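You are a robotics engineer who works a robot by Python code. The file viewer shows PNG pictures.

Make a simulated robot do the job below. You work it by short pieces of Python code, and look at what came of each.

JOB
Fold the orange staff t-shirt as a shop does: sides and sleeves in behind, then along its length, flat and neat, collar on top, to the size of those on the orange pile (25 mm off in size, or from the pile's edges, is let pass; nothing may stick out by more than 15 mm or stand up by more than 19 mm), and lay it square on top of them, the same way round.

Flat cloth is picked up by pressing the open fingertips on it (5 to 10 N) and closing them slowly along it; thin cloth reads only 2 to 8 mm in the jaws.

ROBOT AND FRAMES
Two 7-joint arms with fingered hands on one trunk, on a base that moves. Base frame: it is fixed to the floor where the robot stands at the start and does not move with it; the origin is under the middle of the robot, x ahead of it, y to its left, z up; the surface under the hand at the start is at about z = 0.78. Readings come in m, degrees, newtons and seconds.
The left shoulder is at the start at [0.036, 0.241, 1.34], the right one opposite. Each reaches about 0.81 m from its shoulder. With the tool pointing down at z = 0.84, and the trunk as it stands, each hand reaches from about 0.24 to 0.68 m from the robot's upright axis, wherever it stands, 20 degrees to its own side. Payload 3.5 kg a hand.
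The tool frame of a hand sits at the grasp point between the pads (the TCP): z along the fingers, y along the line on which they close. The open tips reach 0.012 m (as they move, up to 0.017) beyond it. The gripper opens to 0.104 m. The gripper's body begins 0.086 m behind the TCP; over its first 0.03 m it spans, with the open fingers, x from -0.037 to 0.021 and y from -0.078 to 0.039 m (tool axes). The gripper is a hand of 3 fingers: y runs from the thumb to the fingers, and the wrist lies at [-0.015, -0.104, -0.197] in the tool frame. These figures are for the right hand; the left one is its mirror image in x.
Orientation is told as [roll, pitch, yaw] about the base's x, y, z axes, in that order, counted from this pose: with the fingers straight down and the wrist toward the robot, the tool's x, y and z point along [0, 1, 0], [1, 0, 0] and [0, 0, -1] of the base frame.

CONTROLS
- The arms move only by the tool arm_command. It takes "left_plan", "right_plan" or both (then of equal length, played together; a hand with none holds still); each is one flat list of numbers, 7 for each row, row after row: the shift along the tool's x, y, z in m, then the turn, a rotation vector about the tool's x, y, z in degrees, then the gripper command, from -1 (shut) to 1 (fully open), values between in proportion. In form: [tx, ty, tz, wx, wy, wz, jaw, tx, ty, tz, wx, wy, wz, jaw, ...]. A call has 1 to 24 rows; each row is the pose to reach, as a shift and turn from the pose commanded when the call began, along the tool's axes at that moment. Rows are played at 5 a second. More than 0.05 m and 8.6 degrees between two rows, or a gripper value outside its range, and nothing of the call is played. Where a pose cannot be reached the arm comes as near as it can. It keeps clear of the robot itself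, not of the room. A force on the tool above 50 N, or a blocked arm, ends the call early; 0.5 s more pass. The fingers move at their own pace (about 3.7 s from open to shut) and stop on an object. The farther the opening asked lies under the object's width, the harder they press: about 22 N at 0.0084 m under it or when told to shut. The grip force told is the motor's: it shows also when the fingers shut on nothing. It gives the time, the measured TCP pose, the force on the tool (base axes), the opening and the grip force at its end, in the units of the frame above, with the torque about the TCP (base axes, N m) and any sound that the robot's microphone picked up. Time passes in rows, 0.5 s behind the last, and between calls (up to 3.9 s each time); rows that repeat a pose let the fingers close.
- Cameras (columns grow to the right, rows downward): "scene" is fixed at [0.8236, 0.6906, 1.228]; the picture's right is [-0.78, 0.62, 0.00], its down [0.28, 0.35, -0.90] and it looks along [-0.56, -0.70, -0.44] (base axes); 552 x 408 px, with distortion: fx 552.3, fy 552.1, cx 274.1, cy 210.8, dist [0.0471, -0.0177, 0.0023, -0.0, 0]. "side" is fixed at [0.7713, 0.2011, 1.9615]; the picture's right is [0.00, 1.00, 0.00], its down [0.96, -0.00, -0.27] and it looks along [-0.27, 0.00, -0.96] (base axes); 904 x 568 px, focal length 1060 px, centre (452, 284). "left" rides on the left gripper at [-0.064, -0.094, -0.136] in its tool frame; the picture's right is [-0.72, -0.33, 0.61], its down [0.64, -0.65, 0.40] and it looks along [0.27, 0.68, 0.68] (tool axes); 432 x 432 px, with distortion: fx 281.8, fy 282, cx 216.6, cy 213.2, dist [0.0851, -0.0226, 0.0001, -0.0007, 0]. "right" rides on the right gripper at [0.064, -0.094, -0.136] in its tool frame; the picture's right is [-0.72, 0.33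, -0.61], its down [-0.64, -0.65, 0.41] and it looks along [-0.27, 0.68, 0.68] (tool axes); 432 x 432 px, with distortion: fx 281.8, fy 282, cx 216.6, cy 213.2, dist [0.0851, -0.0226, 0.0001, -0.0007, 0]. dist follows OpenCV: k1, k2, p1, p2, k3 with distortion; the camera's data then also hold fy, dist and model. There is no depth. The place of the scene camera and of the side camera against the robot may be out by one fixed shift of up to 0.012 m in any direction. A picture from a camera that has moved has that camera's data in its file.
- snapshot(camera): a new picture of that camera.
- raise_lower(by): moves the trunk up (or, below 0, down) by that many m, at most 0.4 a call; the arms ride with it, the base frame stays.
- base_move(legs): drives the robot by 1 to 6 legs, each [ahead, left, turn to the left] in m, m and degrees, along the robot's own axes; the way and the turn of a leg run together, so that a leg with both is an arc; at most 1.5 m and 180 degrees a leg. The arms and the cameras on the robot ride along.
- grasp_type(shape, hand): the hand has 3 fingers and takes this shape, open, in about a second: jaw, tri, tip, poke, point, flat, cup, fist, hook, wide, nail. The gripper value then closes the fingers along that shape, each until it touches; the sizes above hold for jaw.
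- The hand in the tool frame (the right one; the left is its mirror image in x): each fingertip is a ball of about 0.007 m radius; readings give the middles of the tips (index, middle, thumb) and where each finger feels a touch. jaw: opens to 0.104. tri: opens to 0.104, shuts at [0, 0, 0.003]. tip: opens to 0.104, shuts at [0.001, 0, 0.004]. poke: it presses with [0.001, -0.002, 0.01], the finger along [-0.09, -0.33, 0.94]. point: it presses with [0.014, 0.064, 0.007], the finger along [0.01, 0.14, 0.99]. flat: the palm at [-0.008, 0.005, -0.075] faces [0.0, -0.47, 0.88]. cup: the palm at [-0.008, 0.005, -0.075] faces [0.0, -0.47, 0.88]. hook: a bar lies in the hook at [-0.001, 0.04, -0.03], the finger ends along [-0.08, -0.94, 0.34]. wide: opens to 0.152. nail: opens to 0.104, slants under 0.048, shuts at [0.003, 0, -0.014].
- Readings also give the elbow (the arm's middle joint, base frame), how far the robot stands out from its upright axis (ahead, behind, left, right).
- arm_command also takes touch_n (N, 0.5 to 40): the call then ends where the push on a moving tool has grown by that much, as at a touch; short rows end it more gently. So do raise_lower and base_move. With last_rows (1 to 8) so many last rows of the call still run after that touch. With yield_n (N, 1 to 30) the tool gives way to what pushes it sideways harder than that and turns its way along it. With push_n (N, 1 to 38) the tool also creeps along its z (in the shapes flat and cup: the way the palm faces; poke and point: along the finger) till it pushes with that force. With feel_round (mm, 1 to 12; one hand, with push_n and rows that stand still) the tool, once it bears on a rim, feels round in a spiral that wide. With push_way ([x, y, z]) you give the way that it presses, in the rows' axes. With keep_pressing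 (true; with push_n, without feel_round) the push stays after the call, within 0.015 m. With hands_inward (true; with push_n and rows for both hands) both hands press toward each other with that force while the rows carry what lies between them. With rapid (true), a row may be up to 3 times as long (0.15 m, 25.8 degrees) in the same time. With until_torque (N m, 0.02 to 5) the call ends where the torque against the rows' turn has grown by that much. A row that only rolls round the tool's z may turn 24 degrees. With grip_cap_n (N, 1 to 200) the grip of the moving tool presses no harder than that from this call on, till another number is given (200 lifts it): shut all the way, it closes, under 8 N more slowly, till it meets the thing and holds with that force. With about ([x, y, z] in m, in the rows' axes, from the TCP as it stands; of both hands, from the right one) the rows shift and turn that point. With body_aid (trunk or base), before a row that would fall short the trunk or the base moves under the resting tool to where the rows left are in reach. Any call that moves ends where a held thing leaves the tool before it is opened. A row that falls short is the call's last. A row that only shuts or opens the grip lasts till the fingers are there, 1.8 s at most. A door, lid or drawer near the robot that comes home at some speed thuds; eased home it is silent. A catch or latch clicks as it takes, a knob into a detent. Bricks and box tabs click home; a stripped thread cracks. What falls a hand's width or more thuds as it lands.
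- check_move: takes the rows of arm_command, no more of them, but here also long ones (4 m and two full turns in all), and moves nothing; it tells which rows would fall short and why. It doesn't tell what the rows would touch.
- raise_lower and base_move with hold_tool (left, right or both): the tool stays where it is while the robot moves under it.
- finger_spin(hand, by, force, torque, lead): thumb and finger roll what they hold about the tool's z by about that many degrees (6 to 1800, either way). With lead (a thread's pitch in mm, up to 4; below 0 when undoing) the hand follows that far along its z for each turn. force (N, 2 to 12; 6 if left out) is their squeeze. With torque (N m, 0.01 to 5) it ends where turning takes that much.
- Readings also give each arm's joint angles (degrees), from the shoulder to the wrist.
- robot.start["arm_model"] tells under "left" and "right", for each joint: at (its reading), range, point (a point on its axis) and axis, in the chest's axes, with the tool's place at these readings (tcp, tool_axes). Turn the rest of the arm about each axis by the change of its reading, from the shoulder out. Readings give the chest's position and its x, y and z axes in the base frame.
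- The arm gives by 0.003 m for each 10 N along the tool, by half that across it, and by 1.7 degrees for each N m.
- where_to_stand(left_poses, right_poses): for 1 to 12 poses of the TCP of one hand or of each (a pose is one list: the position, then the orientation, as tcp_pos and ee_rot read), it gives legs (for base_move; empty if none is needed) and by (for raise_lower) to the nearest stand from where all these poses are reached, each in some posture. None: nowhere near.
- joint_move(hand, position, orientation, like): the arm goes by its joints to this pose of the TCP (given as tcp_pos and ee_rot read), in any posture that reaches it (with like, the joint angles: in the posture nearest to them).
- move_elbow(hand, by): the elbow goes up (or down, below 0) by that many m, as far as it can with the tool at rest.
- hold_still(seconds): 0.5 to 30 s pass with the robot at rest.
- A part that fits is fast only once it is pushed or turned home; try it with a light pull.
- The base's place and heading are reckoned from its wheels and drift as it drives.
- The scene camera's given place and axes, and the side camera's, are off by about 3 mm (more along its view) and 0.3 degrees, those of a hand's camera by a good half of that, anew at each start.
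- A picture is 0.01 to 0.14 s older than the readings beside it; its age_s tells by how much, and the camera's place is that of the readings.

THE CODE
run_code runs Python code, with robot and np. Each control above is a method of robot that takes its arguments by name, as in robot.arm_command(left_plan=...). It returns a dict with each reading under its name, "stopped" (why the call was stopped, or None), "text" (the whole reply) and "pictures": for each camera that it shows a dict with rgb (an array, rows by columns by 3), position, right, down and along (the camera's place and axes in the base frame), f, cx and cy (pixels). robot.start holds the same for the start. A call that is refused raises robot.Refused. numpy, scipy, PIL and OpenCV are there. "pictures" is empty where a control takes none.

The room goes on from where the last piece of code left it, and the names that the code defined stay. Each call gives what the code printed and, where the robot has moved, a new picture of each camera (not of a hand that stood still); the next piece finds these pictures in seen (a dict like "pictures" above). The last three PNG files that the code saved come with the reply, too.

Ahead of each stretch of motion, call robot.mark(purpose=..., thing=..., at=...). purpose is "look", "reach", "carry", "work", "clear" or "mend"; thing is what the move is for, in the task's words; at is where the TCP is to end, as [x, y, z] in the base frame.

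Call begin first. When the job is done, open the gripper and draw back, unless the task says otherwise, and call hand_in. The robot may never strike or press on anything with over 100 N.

Request:
begin()

```text
The code runs in /workdir/runs/start0.
time: 0.0
left_tcp_pos: [0.2921, 0.3323, 0.9982]
left_ee_rot: [-0.1, 0.1, -0.1]
left_force: [0.0, 0.0, 0.0]
left_moment: [0.0, 0.0, 0.0]
left_opening: 0.1038
left_gripper_force: 0.0
left_shape: jaw
left_fingertips: [[-0.0065, 0.057, 0.0035], [0.0105, 0.0594, 0.0045], [0.0001, -0.0591, 0.0021]]
left_joint angles: [-32.5, 40.6, 16.4, 143.8, 29.2, -71.5, 24.9]
left_elbow: [-0.07, 0.443, 1.142]
right_tcp_pos: [0.5219, -0.0469, 1.0762]
right_ee_rot: [-0.1, 0.0, 0.0]
right_force: [0.0, 0.0, 0.0]
right_moment: [0.0, 0.0, 0.0]
right_opening: 0.1035
right_gripper_force: 0.0
right_shape: jaw
right_fingertips: [[0.0062, 0.0581, 0.0026], [-0.0107, 0.0594, 0.0045], [0.0006, -0.0586, 0.002]]
right_joint angles: [47.7, 6.7, -44.1, 97.4, 10.5, -98.5, 45.0]
right_elbow: [0.265, -0.256, 1.142]
trunk travel left (down, up): [-0.436, 0.319]
robot x, y, heading: [-0.0009, 0.0013, -0.1]
stands out: [0.6, 0.24, 0.52, 0.32]
chest position: [0.0161, 0.0, 1.3414]
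chest axes: [[0.999, 0.0, -0.0448], [0.0, 1.0, 0.0], [0.0448, 0.0, 0.999]]
at 0 s; pictures: scene, right, left, side
```

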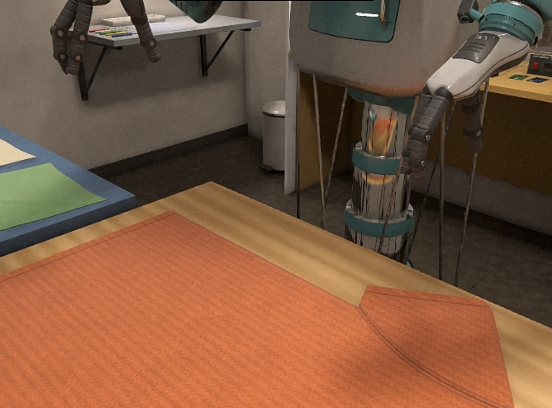

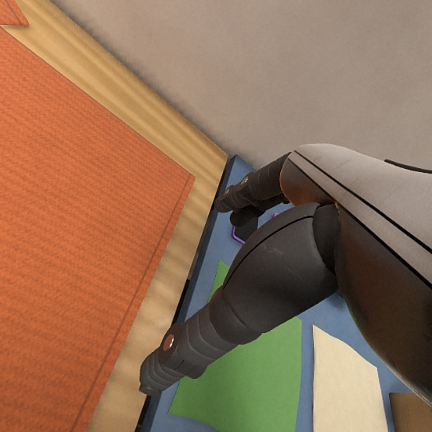

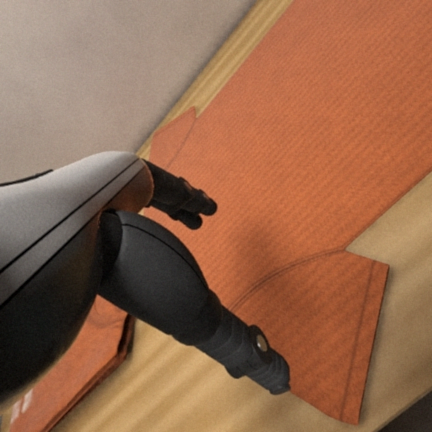

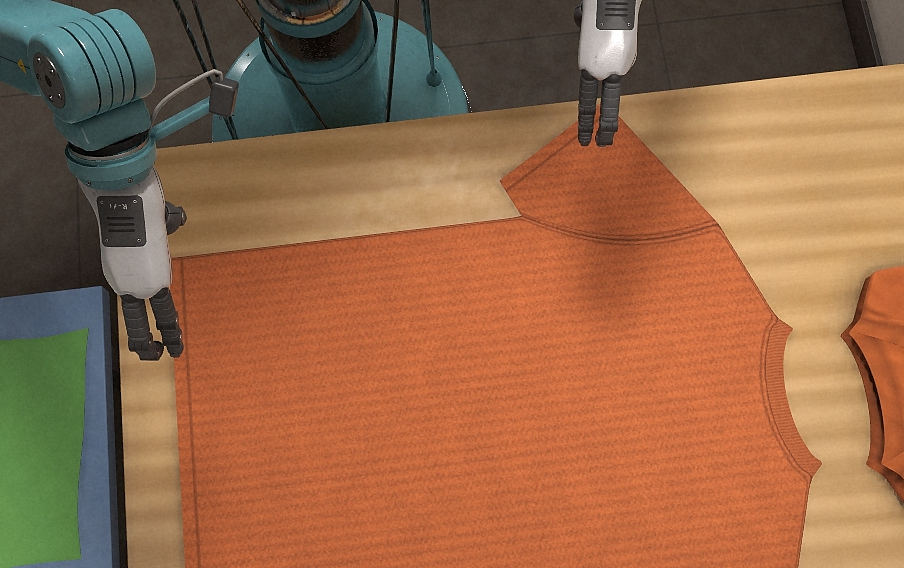

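```python
import numpy as np, cv2, pickle
from PIL import Image
S=robot.start
print(S.keys())
for k,v in S['pictures'].items():
    print(k,{kk:(vv if kk!='rgb' else vv.shape) for kk,vv in v.items()})
print(S['arm_model'])
def up(p,name,s=2):
    im=Image.fromarray(p['rgb']); im.resize((im.width*s,im.height*s),Image.LANCZOS).save(name)
up(S['pictures']['left'],'l.png',3); up(S['pictures']['side'],'s.png',2); up(S['pictures']['scene'],'sc.png',3)
```

```text
dict_keys(['stopped', 'text', 'time', 'left_tcp_pos', 'left_ee_rot', 'left_force', 'left_moment', 'left_opening', 'left_gripper_force', 'left_shape', 'left_fingertips', 'left_joint angles', 'left_elbow', 'right_tcp_pos', 'right_ee_rot', 'right_force', 'right_moment', 'right_opening', 'right_gripper_force', 'right_shape', 'right_fingertips', 'right_joint angles', 'right_elbow', 'trunk travel left (down, up)', 'robot x, y, heading', 'stands out', 'chest position', 'chest axes', 'pictures', 'arm_model'])
scene {'position': array([0.8236, 0.6906, 1.228 ]), 'right': array([-0.7821,  0.6231,  0.    ]), 'down': array([ 0.2763,  0.3468, -0.8963]), 'along': array([-0.5585, -0.701 , -0.4434]), 'f': 552.3, 'cx': 274.1, 'cy': 210.8, 'fy': 552.1, 'dist': array([ 0.0471, -0.0177,  0.0023, -0.    ,  0.    ]), 'model': 'radial', 'age_s': 0.018, 'rgb': (408, 552, 3)}
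right {'position': array([0.4271, 0.0167, 1.2114]), 'right': array([ 0.326 , -0.7186,  0.6143]), 'down': array([-0.6528, -0.6411, -0.4035]), 'along': array([ 0.6839, -0.2695, -0.678 ]), 'f': 281.8, 'cx': 216.6, 'cy': 213.2, 'fy': 282.0, 'dist': array([ 0.0851, -0.0226,  0.0001, -0.0007,  0.    ]), 'model': 'radial', 'age_s': 0.041, 'rgb': (432, 432, 3)}
left {'position': array([0.1987, 0.2695, 1.1337]), 'right': array([-0.3285, -0.7196, -0.6118]), 'down': array([-0.6523,  0.6413, -0.4042]), 'along': array([ 0.6832,  0.2663, -0.68  ]), 'f': 281.8, 'cx': 216.6, 'cy': 213.2, 'fy': 282.0, 'dist': array([ 0.0851, -0.0226,  0.0001, -0.0007,  0.    ]), 'model': 'radial', 'age_s': 0.038, 'rgb': (432, 432, 3)}
side {'position': array([0.7713, 0.2011, 1.9615]), 'right': array([3.e-04, 1.e+00, 0.e+00]), 'down': array([ 9.624e-01, -3.000e-04, -2.715e-01]), 'along': array([-2.715e-01,  1.000e-04, -9.624e-01]), 'f': 1059.9, 'cx': 452.0, 'cy': 284.0, 'age_s': 0.015, 'rgb': (568, 904, 3)}
{'left': {'at': [-32.49, 40.63, 16.35, 143.84, 29.15, -71.55, 24.85], 'range': [[-66.0, 170.0], [-23.0, 147.0], [-147.0, 147.0], [2.0, 144.0], [-164.0, 164.0], [-115.0, 115.0], [-172.0, 172.0]], 'point': [[0.02, 0.1735, 0.0], [0.02, 0.2405, 0.0], [-0.0169, 0.2994, -0.0579], [-0.0769, 0.4431, -0.2034], [0.0143, 0.4234, -0.1956], [0.1781, 0.3478, -0.138], [0.2131, 0.3477, -0.1805]], 'axis': [[0.0, -1.0, 0.0], [0.8435, 0.0, -0.5371], [0.4076, -0.6512, 0.6402], [-0.0981, -0.7282, -0.6783], [-0.8648, 0.3997, -0.304], [-0.3256, -0.9072, -0.2665], [-0.6363, 0.0018, 0.7714]], 'slides': [False, False, False, False, False, False, False], 'tcp': [0.291, 0.3323, -0.3305], 'tool_axes': [[0.0015, 1.0, -0.0011], [0.999, -0.0015, 0.0439], [0.0439, -0.0012, -0.999]]}, 'right': {'at': [47.67, 6.74, -44.1, 97.41, 10.51,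 -98.45, 45.04], 'range': [[-66.0, 170.0], [-23.0, 147.0], [-147.0, 147.0], [2.0, 144.0], [-164.0, 164.0], [-115.0, 115.0], [-172.0, 172.0]], 'point': [[0.02, -0.1735, 0.0], [0.02, -0.2405, 0.0], [0.0864, -0.2511, -0.0605], [0.2571, -0.256, -0.188], [0.3196, -0.1944, -0.1556], [0.4038, -0.0618, -0.0499], [0.4388, -0.0618, -0.0923]], 'axis': [[0.0, -1.0, 0.0], [-0.6734, 0.0, -0.7393], [0.7342, -0.1173, -0.6688], [0.4064, -0.7131, 0.5712], [0.4446, 0.7005, 0.5582], [0.5452, -0.7061, 0.4519], [0.6376, -0.0007, -0.7703]], 'slides': [False, False, False, False, False, False, False], 'tcp': [0.5171, -0.0469, -0.2422], 'tool_axes': [[-0.0001, 1.0, -0.001], [0.999, 0.0002, 0.0457], [0.0457, -0.001, -0.999]]}}
at 0 s; pictures: l.png, s.png, sc.png
```

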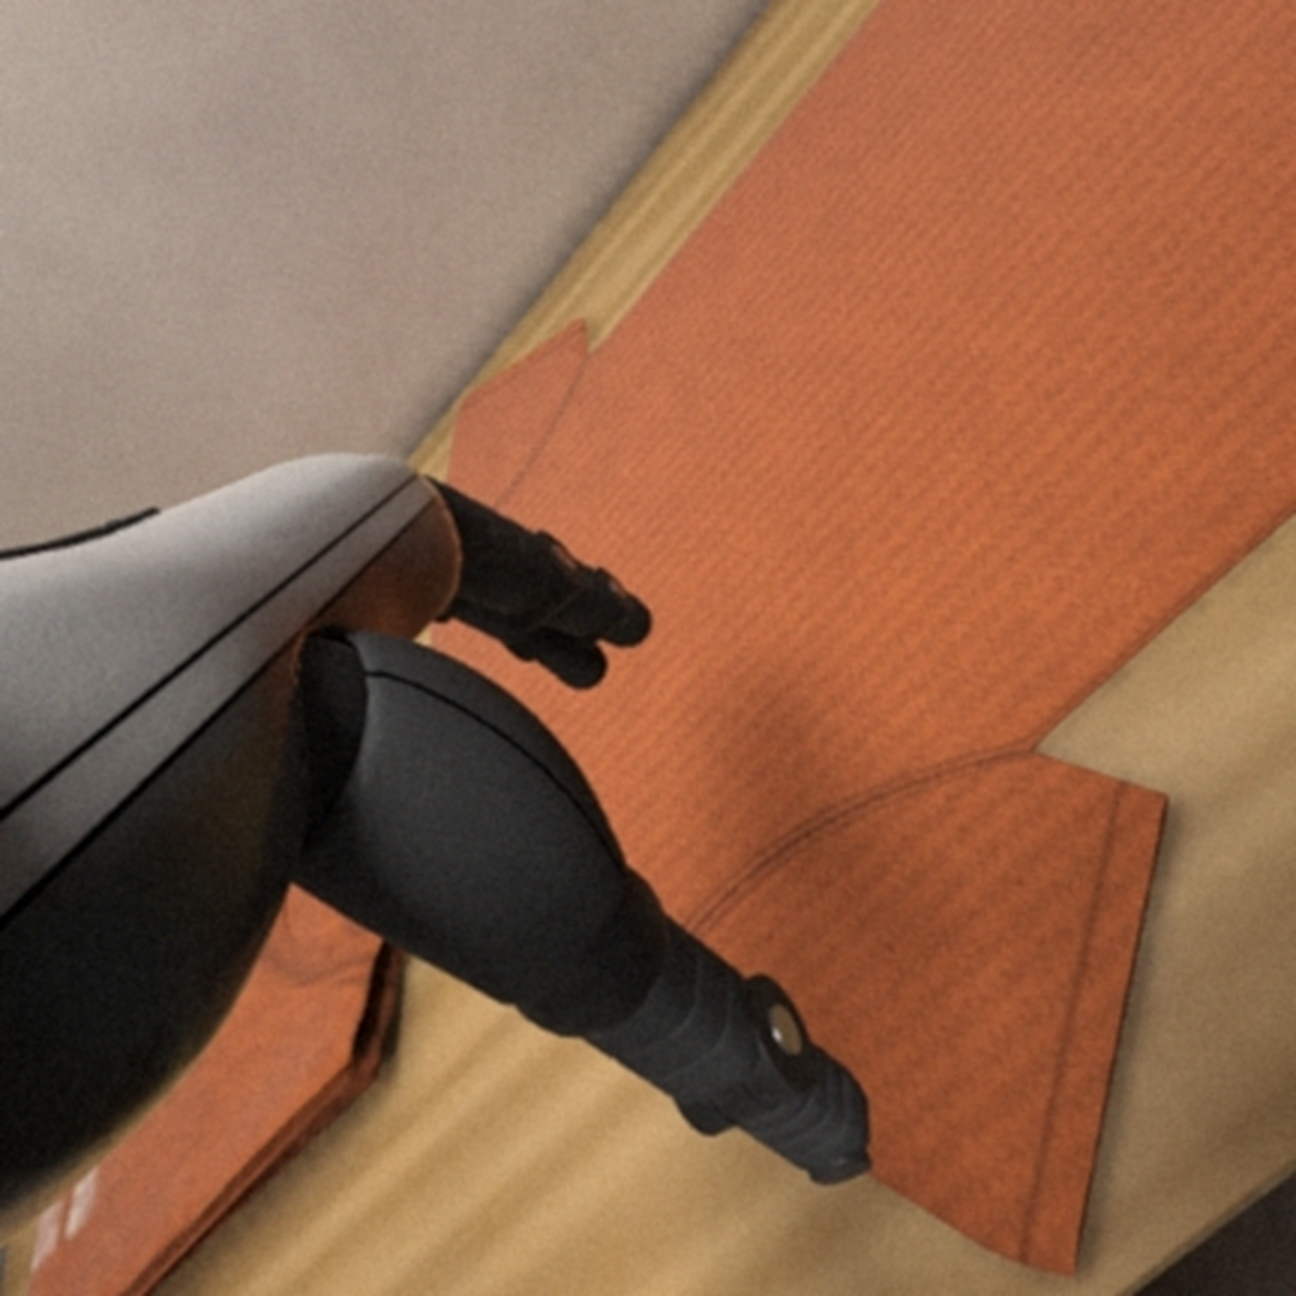

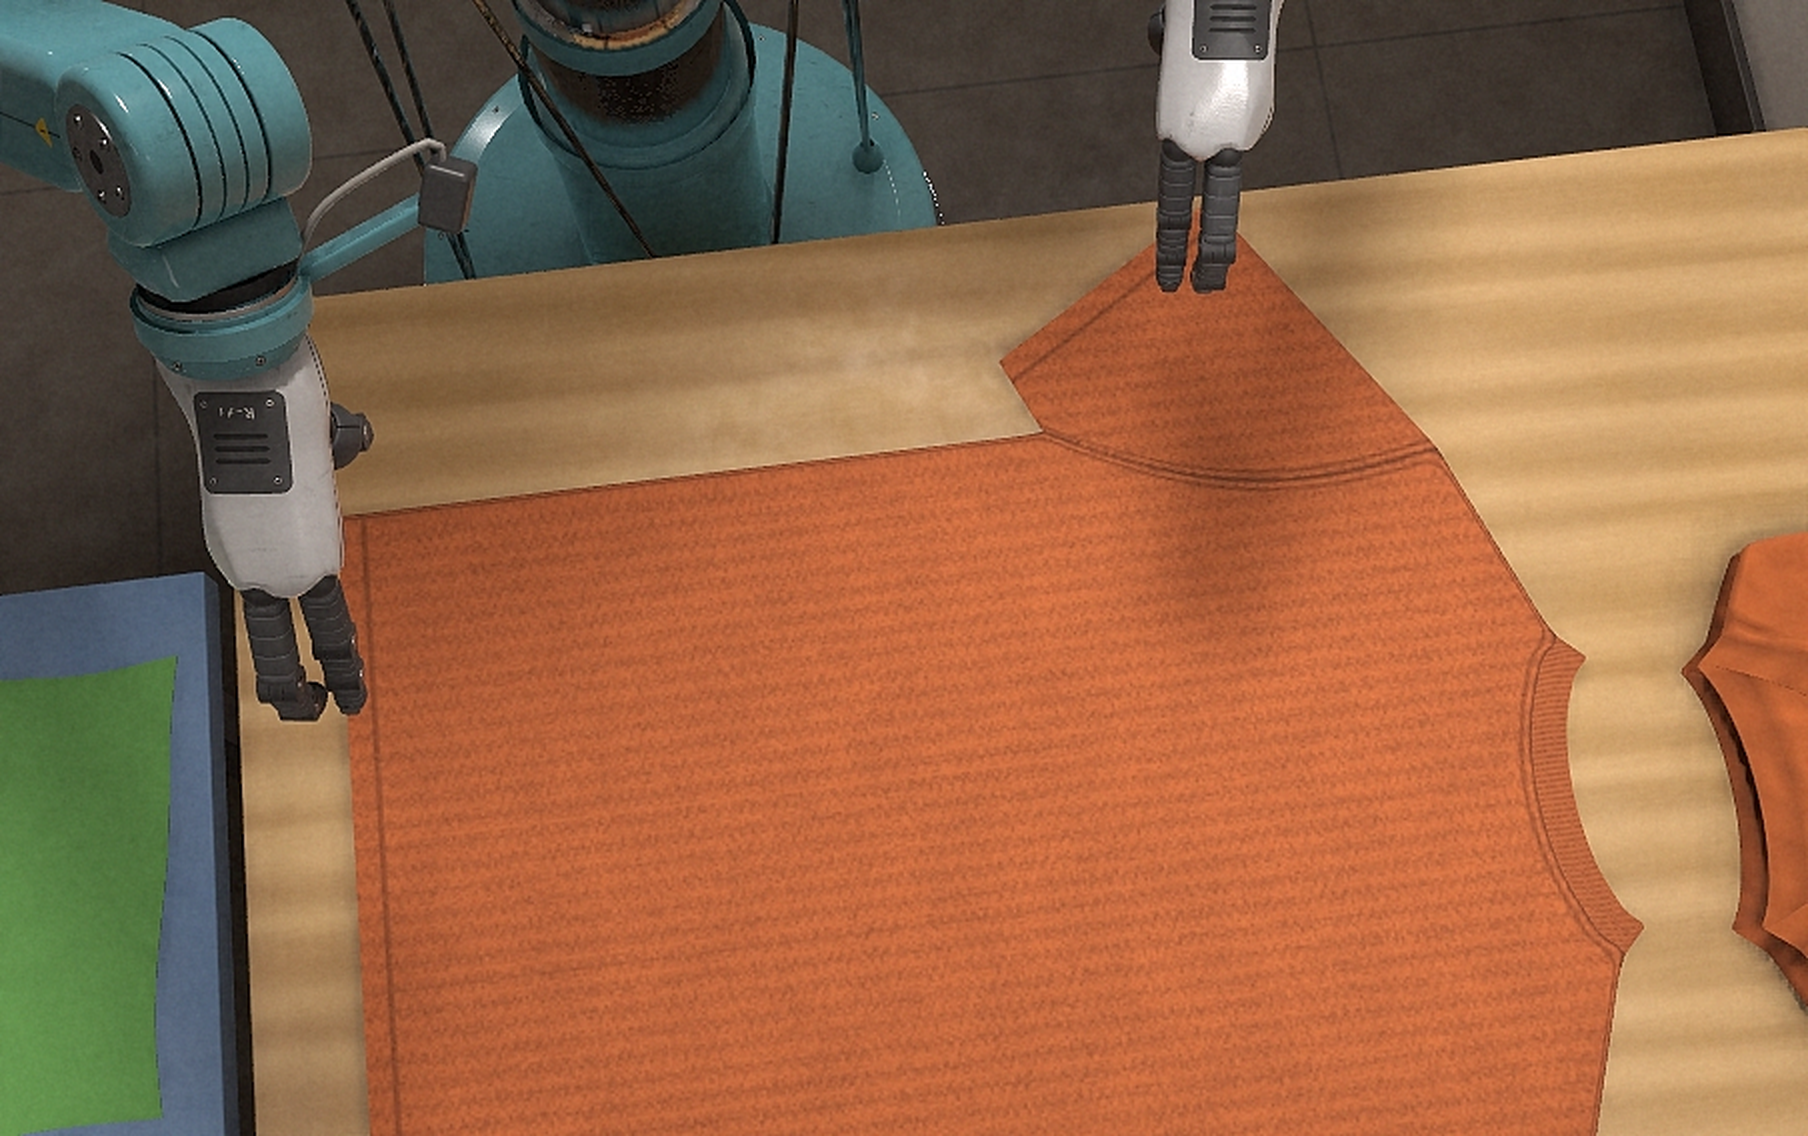

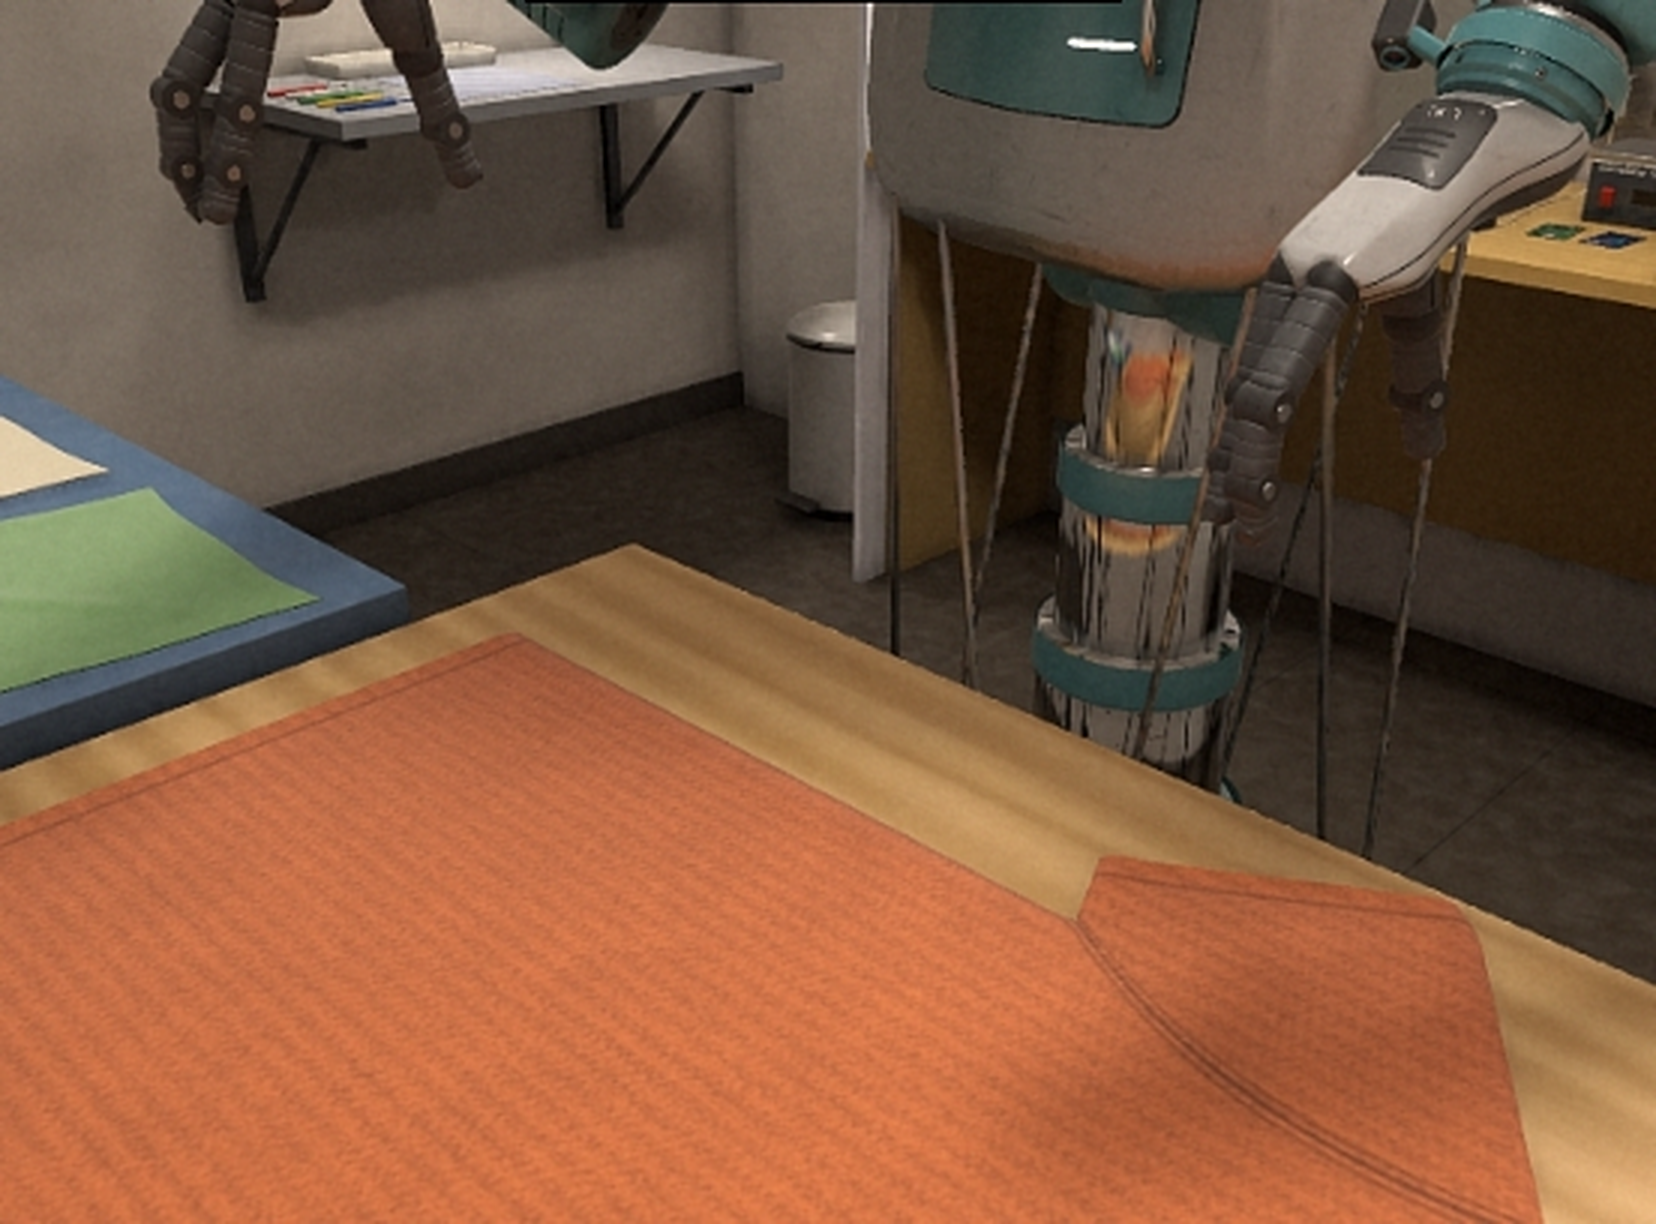

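```python
import PIL.ImageDraw as ImageDraw
def Kd(p):
    K=np.array([[p['f'],0,p['cx']],[0,p.get('fy',p['f']),p['cy']],[0,0,1.]])
    d=np.array(p.get('dist',np.zeros(5)),float)
    R=np.array([p['right'],p['down'],p['along']],float)
    return K,d,R,np.array(p['position'],float)
def ray(p,u,v):
    K,d,R,c=Kd(p)
    n=cv2.undistortPoints(np.array([[[u,v]]],float),K,d)[0,0]
    r=R.T@np.array([n[0],n[1],1.]); return c,r/np.linalg.norm(r)
def px2w(p,u,v,z=0.78):
    c,r=ray(p,u,v); return c+r*(z-c[2])/r[2]
def w2px(p,P):
    K,d,R,c=Kd(p); P=np.asarray(P,float); q=(P.reshape(-1,3)-c)@R.T
    zz=np.where(q[:,2]>1e-3,q[:,2],np.nan)
    x=q[:,0]/zz;y=q[:,1]/zz;r2=x*x+y*y
    bad=r2>1.6
    rad=1+d[0]*r2+d[1]*r2*r2+d[4]*r2**3
    xd=x*rad+2*d[2]*x*y+d[3]*(r2+2*x*x); yd=y*rad+d[2]*(r2+2*y*y)+2*d[3]*x*y
    u=K[0,0]*xd+K[0,2]; v=K[1,1]*yd+K[1,2]
    u[bad]=np.nan
    return np.stack([u,v],-1).reshape(P.shape[:-1]+(2,))
def tri(obs):
    A=np.zeros((3,3));b=np.zeros(3);L=[]
    for p,u,v in obs:
        c,r=ray(p,u,v);M=np.eye(3)-np.outer(r,r);A+=M;b+=M@c;L.append((M,c))
    X=np.linalg.solve(A,b); return X,[float(np.linalg.norm(M@(X-c))) for M,c in L]
def ortho(p,z=0.78,xr=(0.15,1.15),yr=(-0.3,1.1),res=0.001,grid=0.1,name=None):
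    xs=np.arange(xr[0],xr[1],res);ys=np.arange(yr[0],yr[1],res)
    X,Y=np.meshgrid(xs,ys,indexing='ij');P=np.stack([X,Y,np.full_like(X,z)],-1)
    uv=np.nan_to_num(w2px(p,P),nan=-10).astype(np.float32)
    im=cv2.remap(p['rgb'],uv[...,0],uv[...,1],cv2.INTER_CUBIC)
    if grid:
        im=np.ascontiguousarray(im); ov=im.copy()
        for x in np.arange(np.ceil(xr[0]/grid)*grid,xr[1],grid):
            r=int(round((x-xr[0])/res));cv2.line(ov,(0,r),(im.shape[1],r),(0,255,255),1);cv2.putText(im,'%.2f'%x,(2,r-3),0,0.45,(255,255,255),1);cv2.putText(ov,'%.2f'%x,(2,r-3),0,0.45,(255,255,255),1)
        for y in np.arange(np.ceil(yr[0]/grid)*grid,yr[1],grid):
            r=int(round((y-yr[0])/res));cv2.line(ov,(r,0),(r,im.shape[0]),(0,255,255),1);cv2.putText(im,'%.2f'%y,(r+2,12),0,0.45,(255,255,255),1);cv2.putText(ov,'%.2f'%y,(r+2,12),0,0.45,(255,255,255),1)
        im=cv2.addWeighted(im,0.65,ov,0.35,0)
    if name: Image.fromarray(im).save(name)
    return im
P0=S['pictures']
ortho(P0['side'],name='o1.png');ortho(P0['left'],name='o2.png');ortho(P0['right'],name='o3.png')
# triangulate
print(tri([(P0['side'],1044/2-.25,431/2-.25),(P0['scene'],1077/3-.33,919/3-.33),(P0['left'],1035/3-.33,750/3-.33)]))
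print(tri([(P0['side'],1001/2-.25,361/2-.25),(P0['scene'],1101/3-.33,856/3-.33),(P0['left'],1168/3-.33,796/3-.33)]))
```

```text
(array([0.35520047, 0.28186498, 0.78372553]), [0.0014208671989380515, 0.002241234770681881, 0.0035215811905138215])
(array([0.31278534, 0.25737704, 0.7868156 ]), [0.0011265707116901035, 0.0018508272382751663, 0.0028577548147898373])
at 0 s; pictures: o1.png, o2.png, o3.png
```

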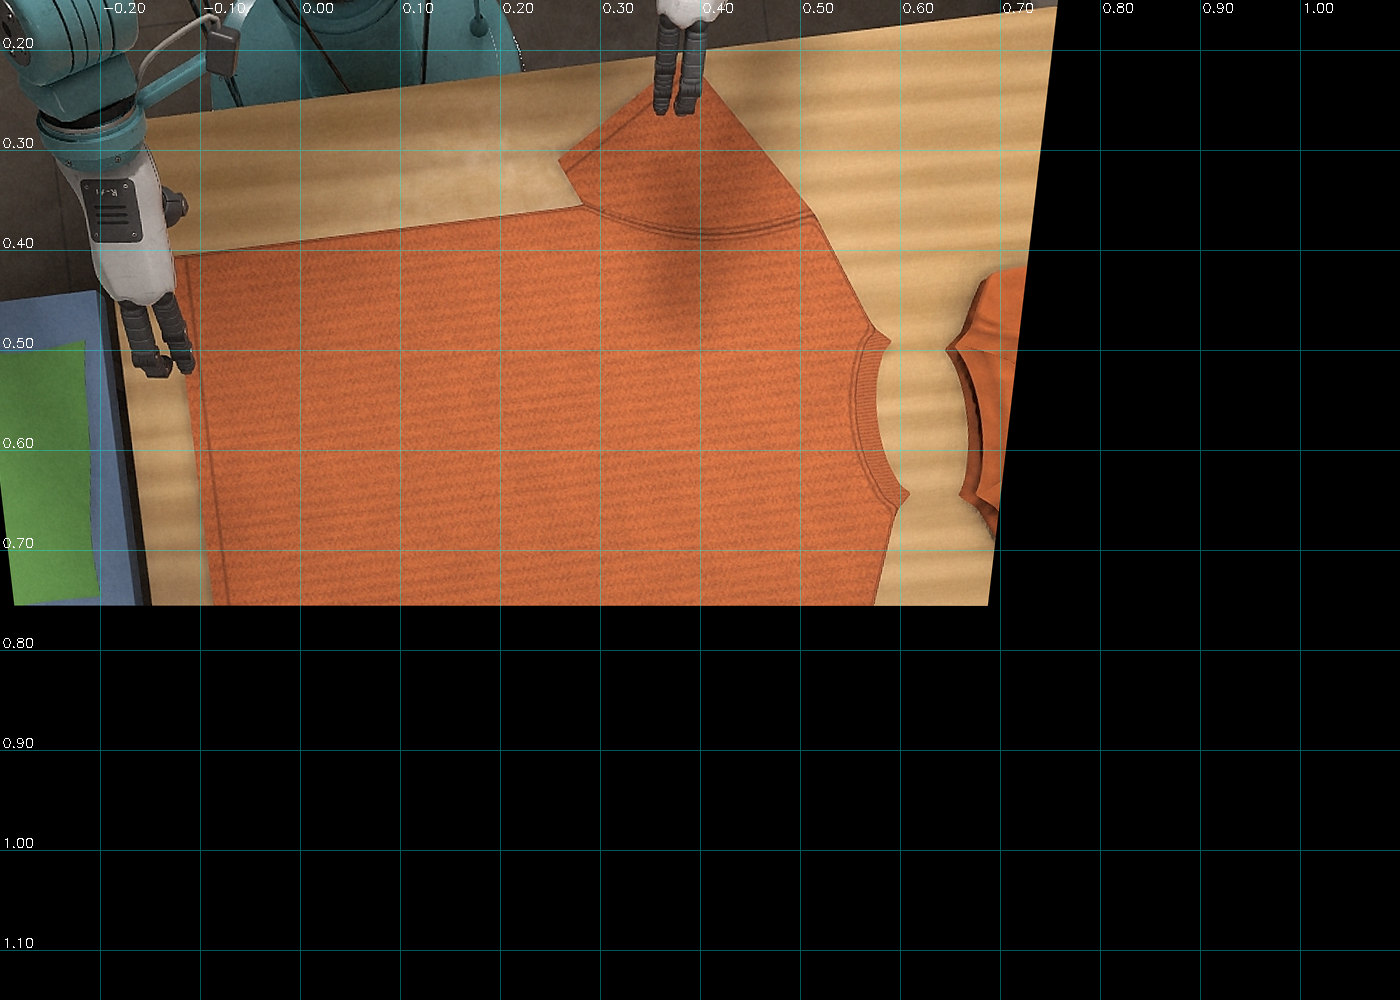

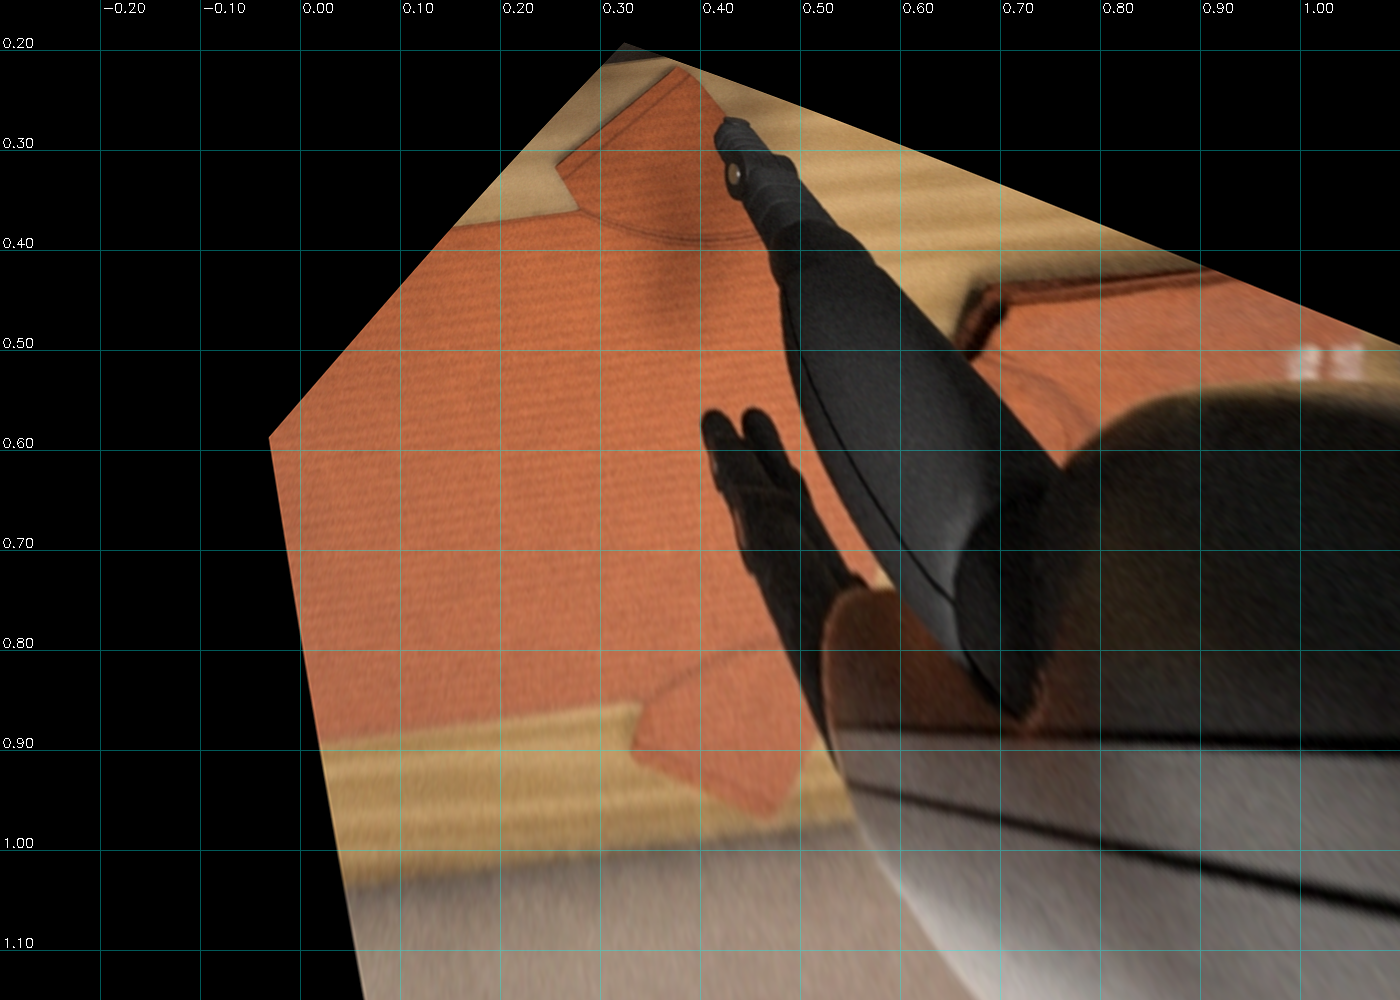

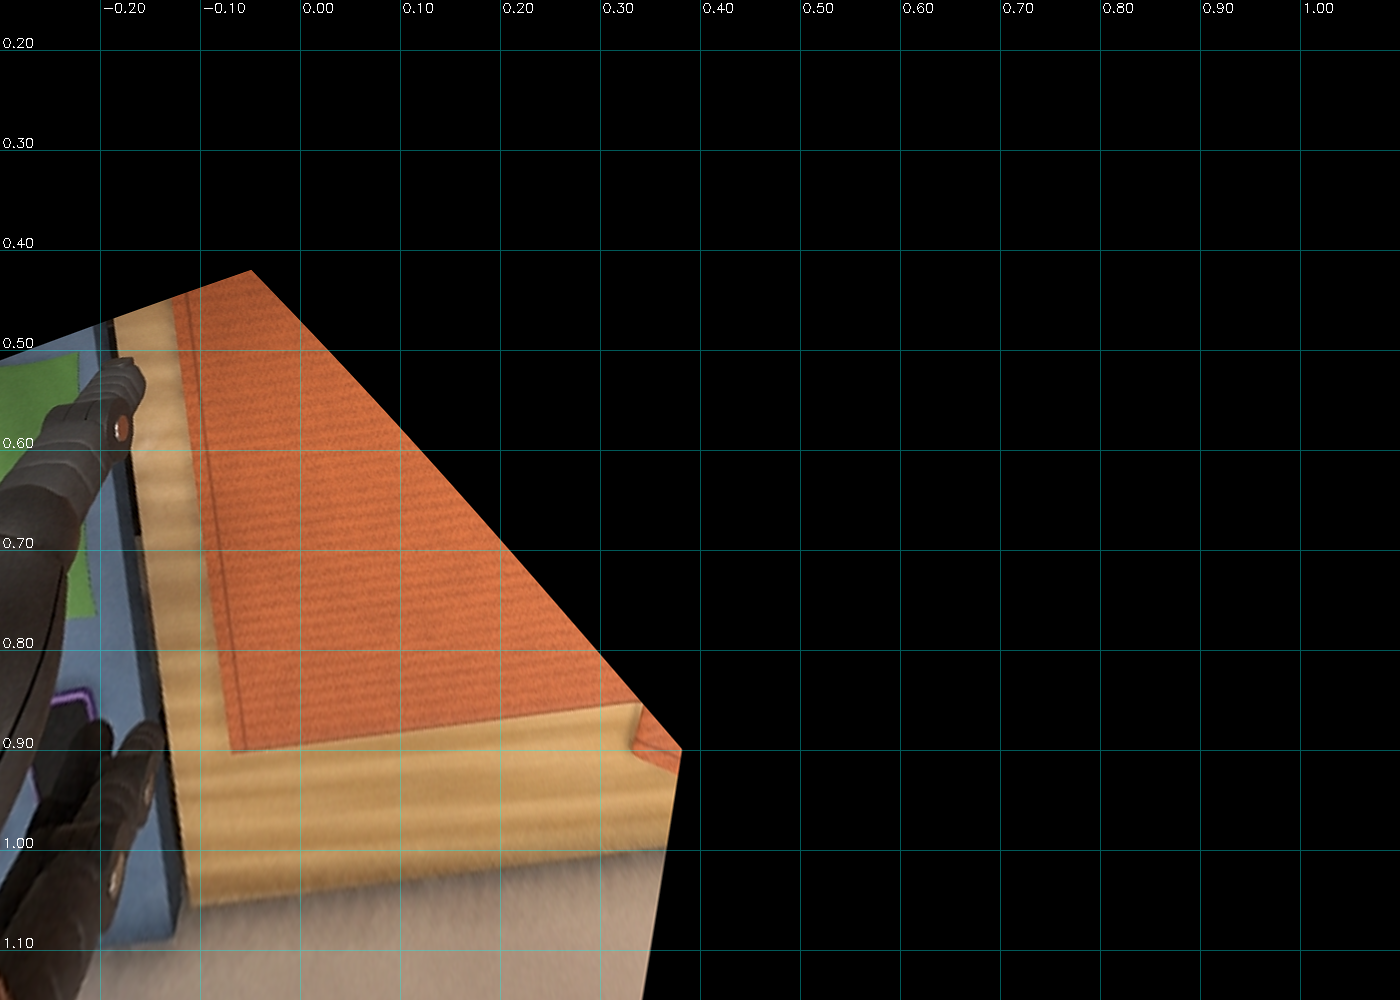

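```python
from scipy.spatial.transform import Rotation as Rot
TH=np.radians(6.95); O=np.array([0.654,-0.098]); U=np.array([np.cos(TH),np.sin(TH)]); V=np.array([-np.sin(TH),np.cos(TH)])
def T(u,v,z): 
    q=O+u*U+v*V; return np.array([q[0],q[1],z])
def toT(P):
    d=np.asarray(P)[:2]-O; return np.array([d@U,d@V,P[2]])
R0=np.array([[0,1,0],[1,0,0],[0,0,-1.]]).T
def Rm(rpy): return Rot.from_euler('xyz',rpy,degrees=True).as_matrix()@R0
def rpy(R): return Rot.from_matrix(R@R0.T).as_euler('xyz',degrees=True)
print(Rm([0,-30,0])[:,2])
for pit in (0,-15,-30):
  for ul,ur in ((0.35,0.23),(0.30,0.23),(0.23,0.23),(0.15,0.1)):
    L=[list(T(ul,0.50,0.79))+[0,pit,7]]; Rr=[list(T(ur,0.03,0.79))+[0,pit,7]]
    try:
        r=robot.where_to_stand(left_poses=L,right_poses=Rr); print(pit,ul,ur,r['text'])
    except Exception as e: print(e)
```

```text
[ 0.5        0.        -0.8660254]
0 0.35 0.23 legs: None
by: None
0 0.3 0.23 legs: None
by: None
0 0.23 0.23 legs: None
by: None
0 0.15 0.1 legs: [[0.15, 0.075, 0.0]]
by: -0.2
-15 0.35 0.23 legs: None
by: None
-15 0.3 0.23 legs: [[0.15, 0.15, 0.0]]
by: -0.2
-15 0.23 0.23 legs: [[0.15, 0.15, 0.0]]
by: -0.2
-15 0.15 0.1 legs: []
by: -0.4
-30 0.35 0.23 legs: None
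by: None
-30 0.3 0.23 legs: [[0.15, 0.15, 0.0]]
by: -0.2
-30 0.23 0.23 legs: [[0.15, 0.15, 0.0]]
by: -0.2
-30 0.15 0.1 legs: []
by: -0.4
at 0 s; pictures: scene, side
```

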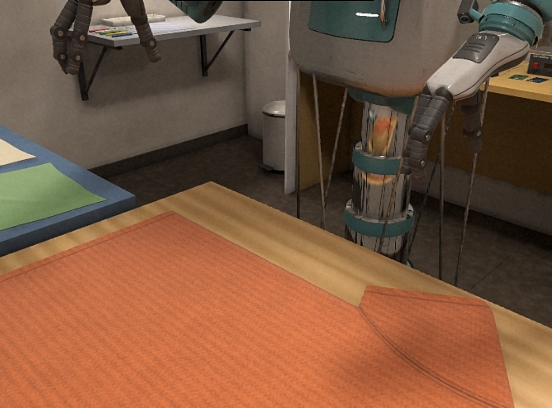

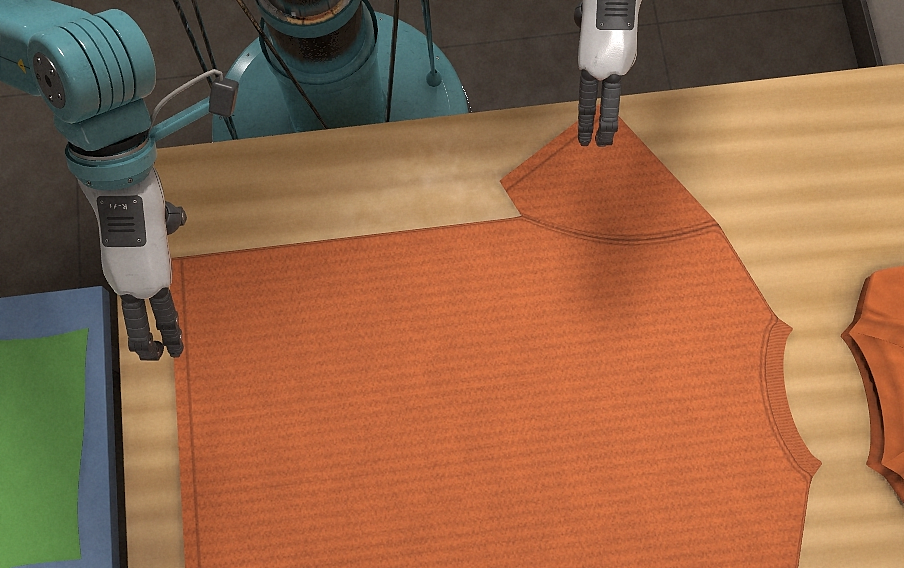

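```python
sd,sc,lf,rt=P0['side'],P0['scene'],P0['left'],P0['right']
np.set_printoptions(precision=3,suppress=True)
print('skirting',toT(px2w(sd,843,10,0)),toT(px2w(sd,858,64,0)), toT(px2w(sd,866,10,0.08)))
print('table edge',toT(px2w(sd,160,147)),toT(px2w(sd,900,65)),toT(px2w(sc,212,181)))
def plane(p,a,b):
    c,r1=ray(p,*a);c,r2=ray(p,*b);n=np.cross(r1,r2);return n/np.linalg.norm(n),c
def line3(pa,pb,z):
    A=np.array([pa[0],pb[0],[0,0,1]]);return np.linalg.solve(A,[pa[0]@pa[1],pb[0]@pb[1],z])
sides={'a':((397,0),(388,122)),'b':((238,0),(326,127)),'c':((424,0),(433,75)),'d':((177,0),(205,70)),'e':((195,0),(236,138))}
scenes={'1':((299,70),(298,218)),'2':((314,75),(324,228)),'3':((346,90),(326,195)),'4':((443,115),(440,277)),'5':((416,100),(380,250)),'6':((487,80),(456,285))}
for k,a in sides.items():
    for j,b in scenes.items():
        pa=plane(sd,*a);pb=plane(sc,*b)
        q=[line3(pa,pb,z) for z in (0.3,0.78,1.0)]
        if np.hypot(*q[1][:2])<0.25: print(k,j,q)
# chest bottom, assuming several x
for uv in ((400,96),(330,78),(292,60)):
    c,r=ray(sc,*uv)
    print(uv,[c+r*(x-c[0])/r[0] for x in (0.05,0.1,0.15)])
```

```text
skirting [-0.884  1.227  0.   ] [-0.759  1.23   0.   ] [-0.837  1.233  0.08 ]
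table edge [-0.391 -0.005  0.78 ] [-0.389  0.904  0.78 ] [-0.391 -0.06   0.78 ]
a 4 [array([-0.167,  0.102,  0.3  ]), array([-0.026,  0.137,  0.78 ]), array([0.038, 0.154, 1.   ])]
a 5 [array([0.152, 0.085, 0.3  ]), array([0.118, 0.13 , 0.78 ]), array([0.103, 0.15 , 1.   ])]
a 6 [array([-0.196,  0.103,  0.3  ]), array([-0.114,  0.142,  0.78 ]), array([-0.077,  0.16 ,  1.   ])]
b 2 [array([0.165, 0.081, 0.3  ]), array([ 0.139, -0.019,  0.78 ]), array([ 0.128, -0.065,  1.   ])]
b 3 [array([0.796, 0.505, 0.3  ]), array([ 0.089, -0.053,  0.78 ]), array([-0.235, -0.308,  1.   ])]
c 4 [array([-0.075,  0.168,  0.3  ]), array([0.003, 0.159, 0.78 ]), array([0.04 , 0.155, 1.   ])]
c 6 [array([-0.09 ,  0.167,  0.3  ]), array([-0.107,  0.146,  0.78 ]), array([-0.114,  0.137,  1.   ])]
d 1 [array([ 0.068, -0.161,  0.3  ]), array([ 0.107, -0.127,  0.78 ]), array([ 0.124, -0.111,  1.   ])]
d 2 [array([-0.119, -0.241,  0.3  ]), array([ 0.007, -0.169,  0.78 ]), array([ 0.065, -0.136,  1.   ])]
d 3 [array([ 0.055, -0.167,  0.3  ]), array([-0.081, -0.207,  0.78 ]), array([-0.143, -0.225,  1.   ])]
e 1 [array([ 0.073, -0.155,  0.3  ]), array([ 0.13, -0.1 ,  0.78]), array([ 0.155, -0.075,  1.   ])]
e 2 [array([-0.092, -0.21 ,  0.3  ]), array([ 0.042, -0.129,  0.78 ]), array([ 0.103, -0.092,  1.   ])]
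e 3 [array([ 0.065, -0.158,  0.3  ]), array([-0.017, -0.149,  0.78 ]), array([-0.054, -0.144,  1.   ])]
(400, 96) [array([0.05 , 0.075, 0.977]), array([0.1  , 0.115, 0.993]), array([0.15 , 0.155, 1.009])]
(330, 78) [array([ 0.05 , -0.102,  0.977]), array([ 0.1  , -0.051,  0.994]), array([0.15, 0.  , 1.01])]
(292, 60) [array([ 0.05 , -0.219,  0.994]), array([ 0.1  , -0.161,  1.01 ]), array([ 0.15 , -0.102,  1.025])]
at 0 s; pictures: none, as the robot has not moved
```

```python
import time
from scipy.spatial.transform import Slerp
from scipy.optimize import least_squares
ST=dict(S)
def upd(r,show=True):
    for k,v in r.items():
        if k!='pictures': ST[k]=v
    if show:
        print('t',r.get('time'),'stopped',r.get('stopped'))
        for h in ('left','right'):
            if h+'_tcp_pos' in r:
                print(' ',h,'T',toT(r[h+'_tcp_pos']).round(4),'rot',r[h+'_ee_rot'],'F',r[h+'_force'],'open',r[h+'_opening'],'gf',r[h+'_gripper_force'])
    return r
def pose(h): return np.array(ST[h+'_tcp_pos'],float),Rm(ST[h+'_ee_rot'])
def RT(roll,pitch,yaw):  # orientation in the table frame
    return Rot.from_euler('z',TH).as_matrix()@Rm([roll,pitch,yaw])
def rows(h,seq,start=None):
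    p0,Rr=start if start is not None else pose(h); out=[]
    for p,R,j in seq:
        out+=list(Rr.T@(np.asarray(p)-p0))+list(Rot.from_matrix(Rr.T@R).as_rotvec(degrees=True))+[float(np.clip(j,-1,1))]
    return [float(x) for x in out]
def slerp(Ra,Rb,t): return Ra@Rot.from_rotvec(Rot.from_matrix(Ra.T@Rb).as_rotvec()*t).as_matrix()
def ease(n,a=0.6):
    t=np.arange(1,n+1)/n; return (1-a)*t+a*(0.5-0.5*np.cos(np.pi*t))
def bez(pts,t):
    pts=[np.asarray(p,float) for p in pts]
    while len(pts)>1: pts=[(1-t)*a+t*b for a,b in zip(pts[:-1],pts[1:])]
    return pts[0]
def path(h,via,R1,j1,n,j0=None,start=None,a=0.6):
    p0,Ra=start if start is not None else pose(h)
    j0=j1 if j0 is None else j0
    return [(bez([p0]+list(via),t),slerp(Ra,R1,t),j0+(j1-j0)*t) for t in ease(n,a)]
def steps(h,seq):
    p,R=pose(h);m=0;a=0
    for q,Q,j in seq:
        m=max(m,np.linalg.norm(q-p));a=max(a,np.degrees(Rot.from_matrix(R.T@Q).magnitude()));p,R=q,Q
    return round(m,3),round(a,1)
def jaw(o): return 2*o/0.104-1
AM=S['arm_model']
def fk(h,q):
    m=AM[h];Rr=np.eye(3);t=np.zeros(3);pts=[]
    for i in range(7):
        ax=np.array(m['axis'][i]);pt=np.array(m['point'][i]);pts.append(Rr@pt+t)
        Ri=Rot.from_rotvec(ax/np.linalg.norm(ax)*np.radians(q[i]-m['at'][i])).as_matrix()
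        t=Rr@(pt-Ri@pt)+t;Rr=Rr@Ri
    return Rr@np.array(m['tcp'])+t,Rr@np.array(m['tool_axes']).T,pts
def chest(u,v,hd,dz):
    Rz=Rot.from_euler('z',TH+np.radians(hd)).as_matrix();b=T(u,v,0)
    return b+Rz@np.array([0.017,0,1.3414+dz]),Rz@np.array(S['chest axes']).T
def ik(h,p,R,ch,q0=None):
    c,C=ch;pl=C.T@(p-c);Rl=C.T@R;m=AM[h];rg=np.array(m['range'])
    q0=np.clip(np.array(q0 if q0 is not None else m['at'],float),rg[:,0]+1.1,rg[:,1]-1.1)
    def f(q):
        a,b,_=fk(h,q);return np.r_[(a-pl)*1000,Rot.from_matrix(b.T@Rl).as_rotvec(degrees=True)*3,(q-q0)*0.003]
    s=least_squares(f,q0,bounds=(rg[:,0]+1,rg[:,1]-1),max_nfev=80)
    a,b,pts=fk(h,s.x)
    return s.x,np.linalg.norm(s.fun[:3]),np.linalg.norm(s.fun[3:6])/3,toT(c+C@pts[3])
def handcam(h,p,R):
    src=P0[h];p0=np.array(S[h+'_tcp_pos']);Ra=Rm(S[h+'_ee_rot']);D=R@Ra.T
    q=dict(src);q['position']=p+D@(src['position']-p0)
    for k in ('right','down','along'):q[k]=D@src[k]
    return q
ims=[]
for (u,v,z,pi,yw) in ((-0.25,0.72,1.05,0,40),(-0.22,0.78,1.08,15,35),(-0.3,0.6,1.05,0,45)):
    c=handcam('left',T(u,v,z),RT(0,pi,yw));im=lf['rgb'].copy()
    pts=w2px(c,np.array([T(-0.14,0.76,0.82),T(0.16,0.76,0.82),T(0.16,1.13,0.82),T(-0.14,1.13,0.82)]))
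    cv2.polylines(im,[pts.astype(np.int32)],True,(0,255,0),2);ims.append(im)
    print(ik('left',T(u,v,z),RT(0,pi,yw),chest(-0.625,0.28,0,-0.1)))
Image.fromarray(np.hstack(ims)).save('v.png')
```

```text
(array([  10.073,   57.064,   12.906,  132.472,   37.746, -111.2  ,
         56.916]), np.float64(0.0010401935548165879), np.float64(0.00019707342806441887), array([-0.54 ,  0.777,  1.087]))
(array([  32.057,   61.364,    4.215,  103.437,   51.533, -112.768,
         38.499]), np.float64(0.003880874157900544), np.float64(0.0009041321572121051), array([-0.493,  0.786,  1.13 ]))
(array([  81.227,   69.576,  -73.586,  143.   ,   63.081, -114.   ,
        110.396]), np.float64(13.791048218145635), np.float64(5.79987516999237), array([-0.458,  0.794,  1.223]))
at 0 s; pictures: v.png
```

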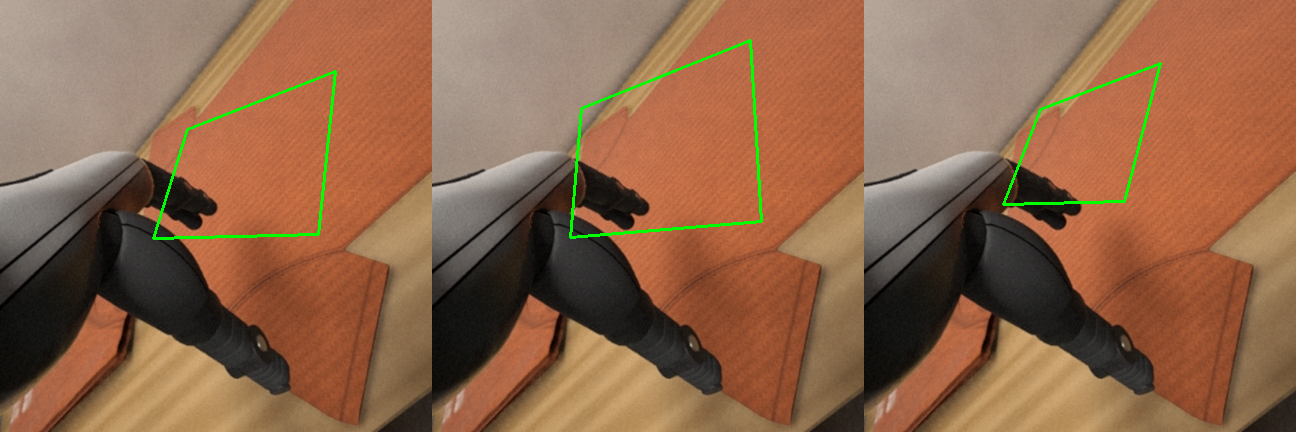

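```python
mask=np.zeros((432,432),np.uint8)
cv2.fillPoly(mask,[np.array([(0,180),(110,148),(150,155),(220,200),(205,235),(225,295),(295,360),(295,400),(270,400),(95,300),(50,375),(0,405)])],1)
free=1-mask;free[0]=free[-1]=0;free[:,0]=free[:,-1]=0
DT=cv2.distanceTransform(free,cv2.DIST_L2,3)
def outline(u0,u1,v0,v1,z):
    s=np.linspace(0,1,6);return np.array([T(u0+(u1-u0)*a,v0+(v1-v0)*b,z) for a in s for b in s])
PL=outline(-0.15,0.17,0.75,1.14,0.81)
res=[]
for u in (-0.3,-0.25,-0.2,-0.15):
 for v in (0.65,0.7,0.75,0.8,0.85):
  for z in (1.0,1.05,1.1):
   for ro in (0,15):
    for pi in (-15,0,15):
     for yw in (15,30,45,60):
      R=RT(ro,pi,yw);c=handcam('left',T(u,v,z),R);uv=w2px(c,PL)
      if np.isnan(uv).any() or uv.min()<0 or uv.max()>431: continue
      m=DT[uv[:,1].astype(int),uv[:,0].astype(int)].min()
      if m>8: res.append((cv2.contourArea(cv2.convexHull(uv.astype(np.float32))),m,u,v,z,ro,pi,yw))
res.sort(reverse=True);print(len(res))
ch=chest(-0.625,0.28,0,0)
n=0
for r in res:
    a,m,u,v,z,ro,pi,yw=r
    if v>0.8 or yw>45: continue
    q,e,er,el=ik('left',T(u,v,z),RT(ro,pi,yw),ch)
    if e<1: print(r,q.round(0),el);n+=1
    if n>25:break
```

```text
8
(22850.712757456175, np.float32(11.46), -0.3, 0.75, 1.05, 15, -15, 30) [-24.  37.  19. 141.  -1. -85.  37.] [-0.668  0.708  1.116]
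(21976.440645849565, np.float32(12.8293), -0.2, 0.65, 1.1, 15, -15, 45) [  21.   16.  -11.  126.  -34. -114.   30.] [-0.471  0.6    1.073]
(20471.821613778244, np.float32(14.325), -0.25, 0.65, 1.1, 15, -15, 45) [  98.   61. -115.  137.   39. -114.  116.] [-0.417  0.77   1.344]
(19602.844564035273, np.float32(11.3336), -0.25, 0.65, 1.05, 15, -15, 45) [   6.   21.  -13.  132.  -32. -111.   40.] [-0.541  0.623  1.059]
(18332.68284133717, np.float32(15.4415), -0.3, 0.65, 1.05, 15, -15, 45) [  -3.   21.  -11.  142.  -35. -112.   39.] [-0.588  0.625  1.056]
at 0 s; pictures: none, as the robot has not moved
```

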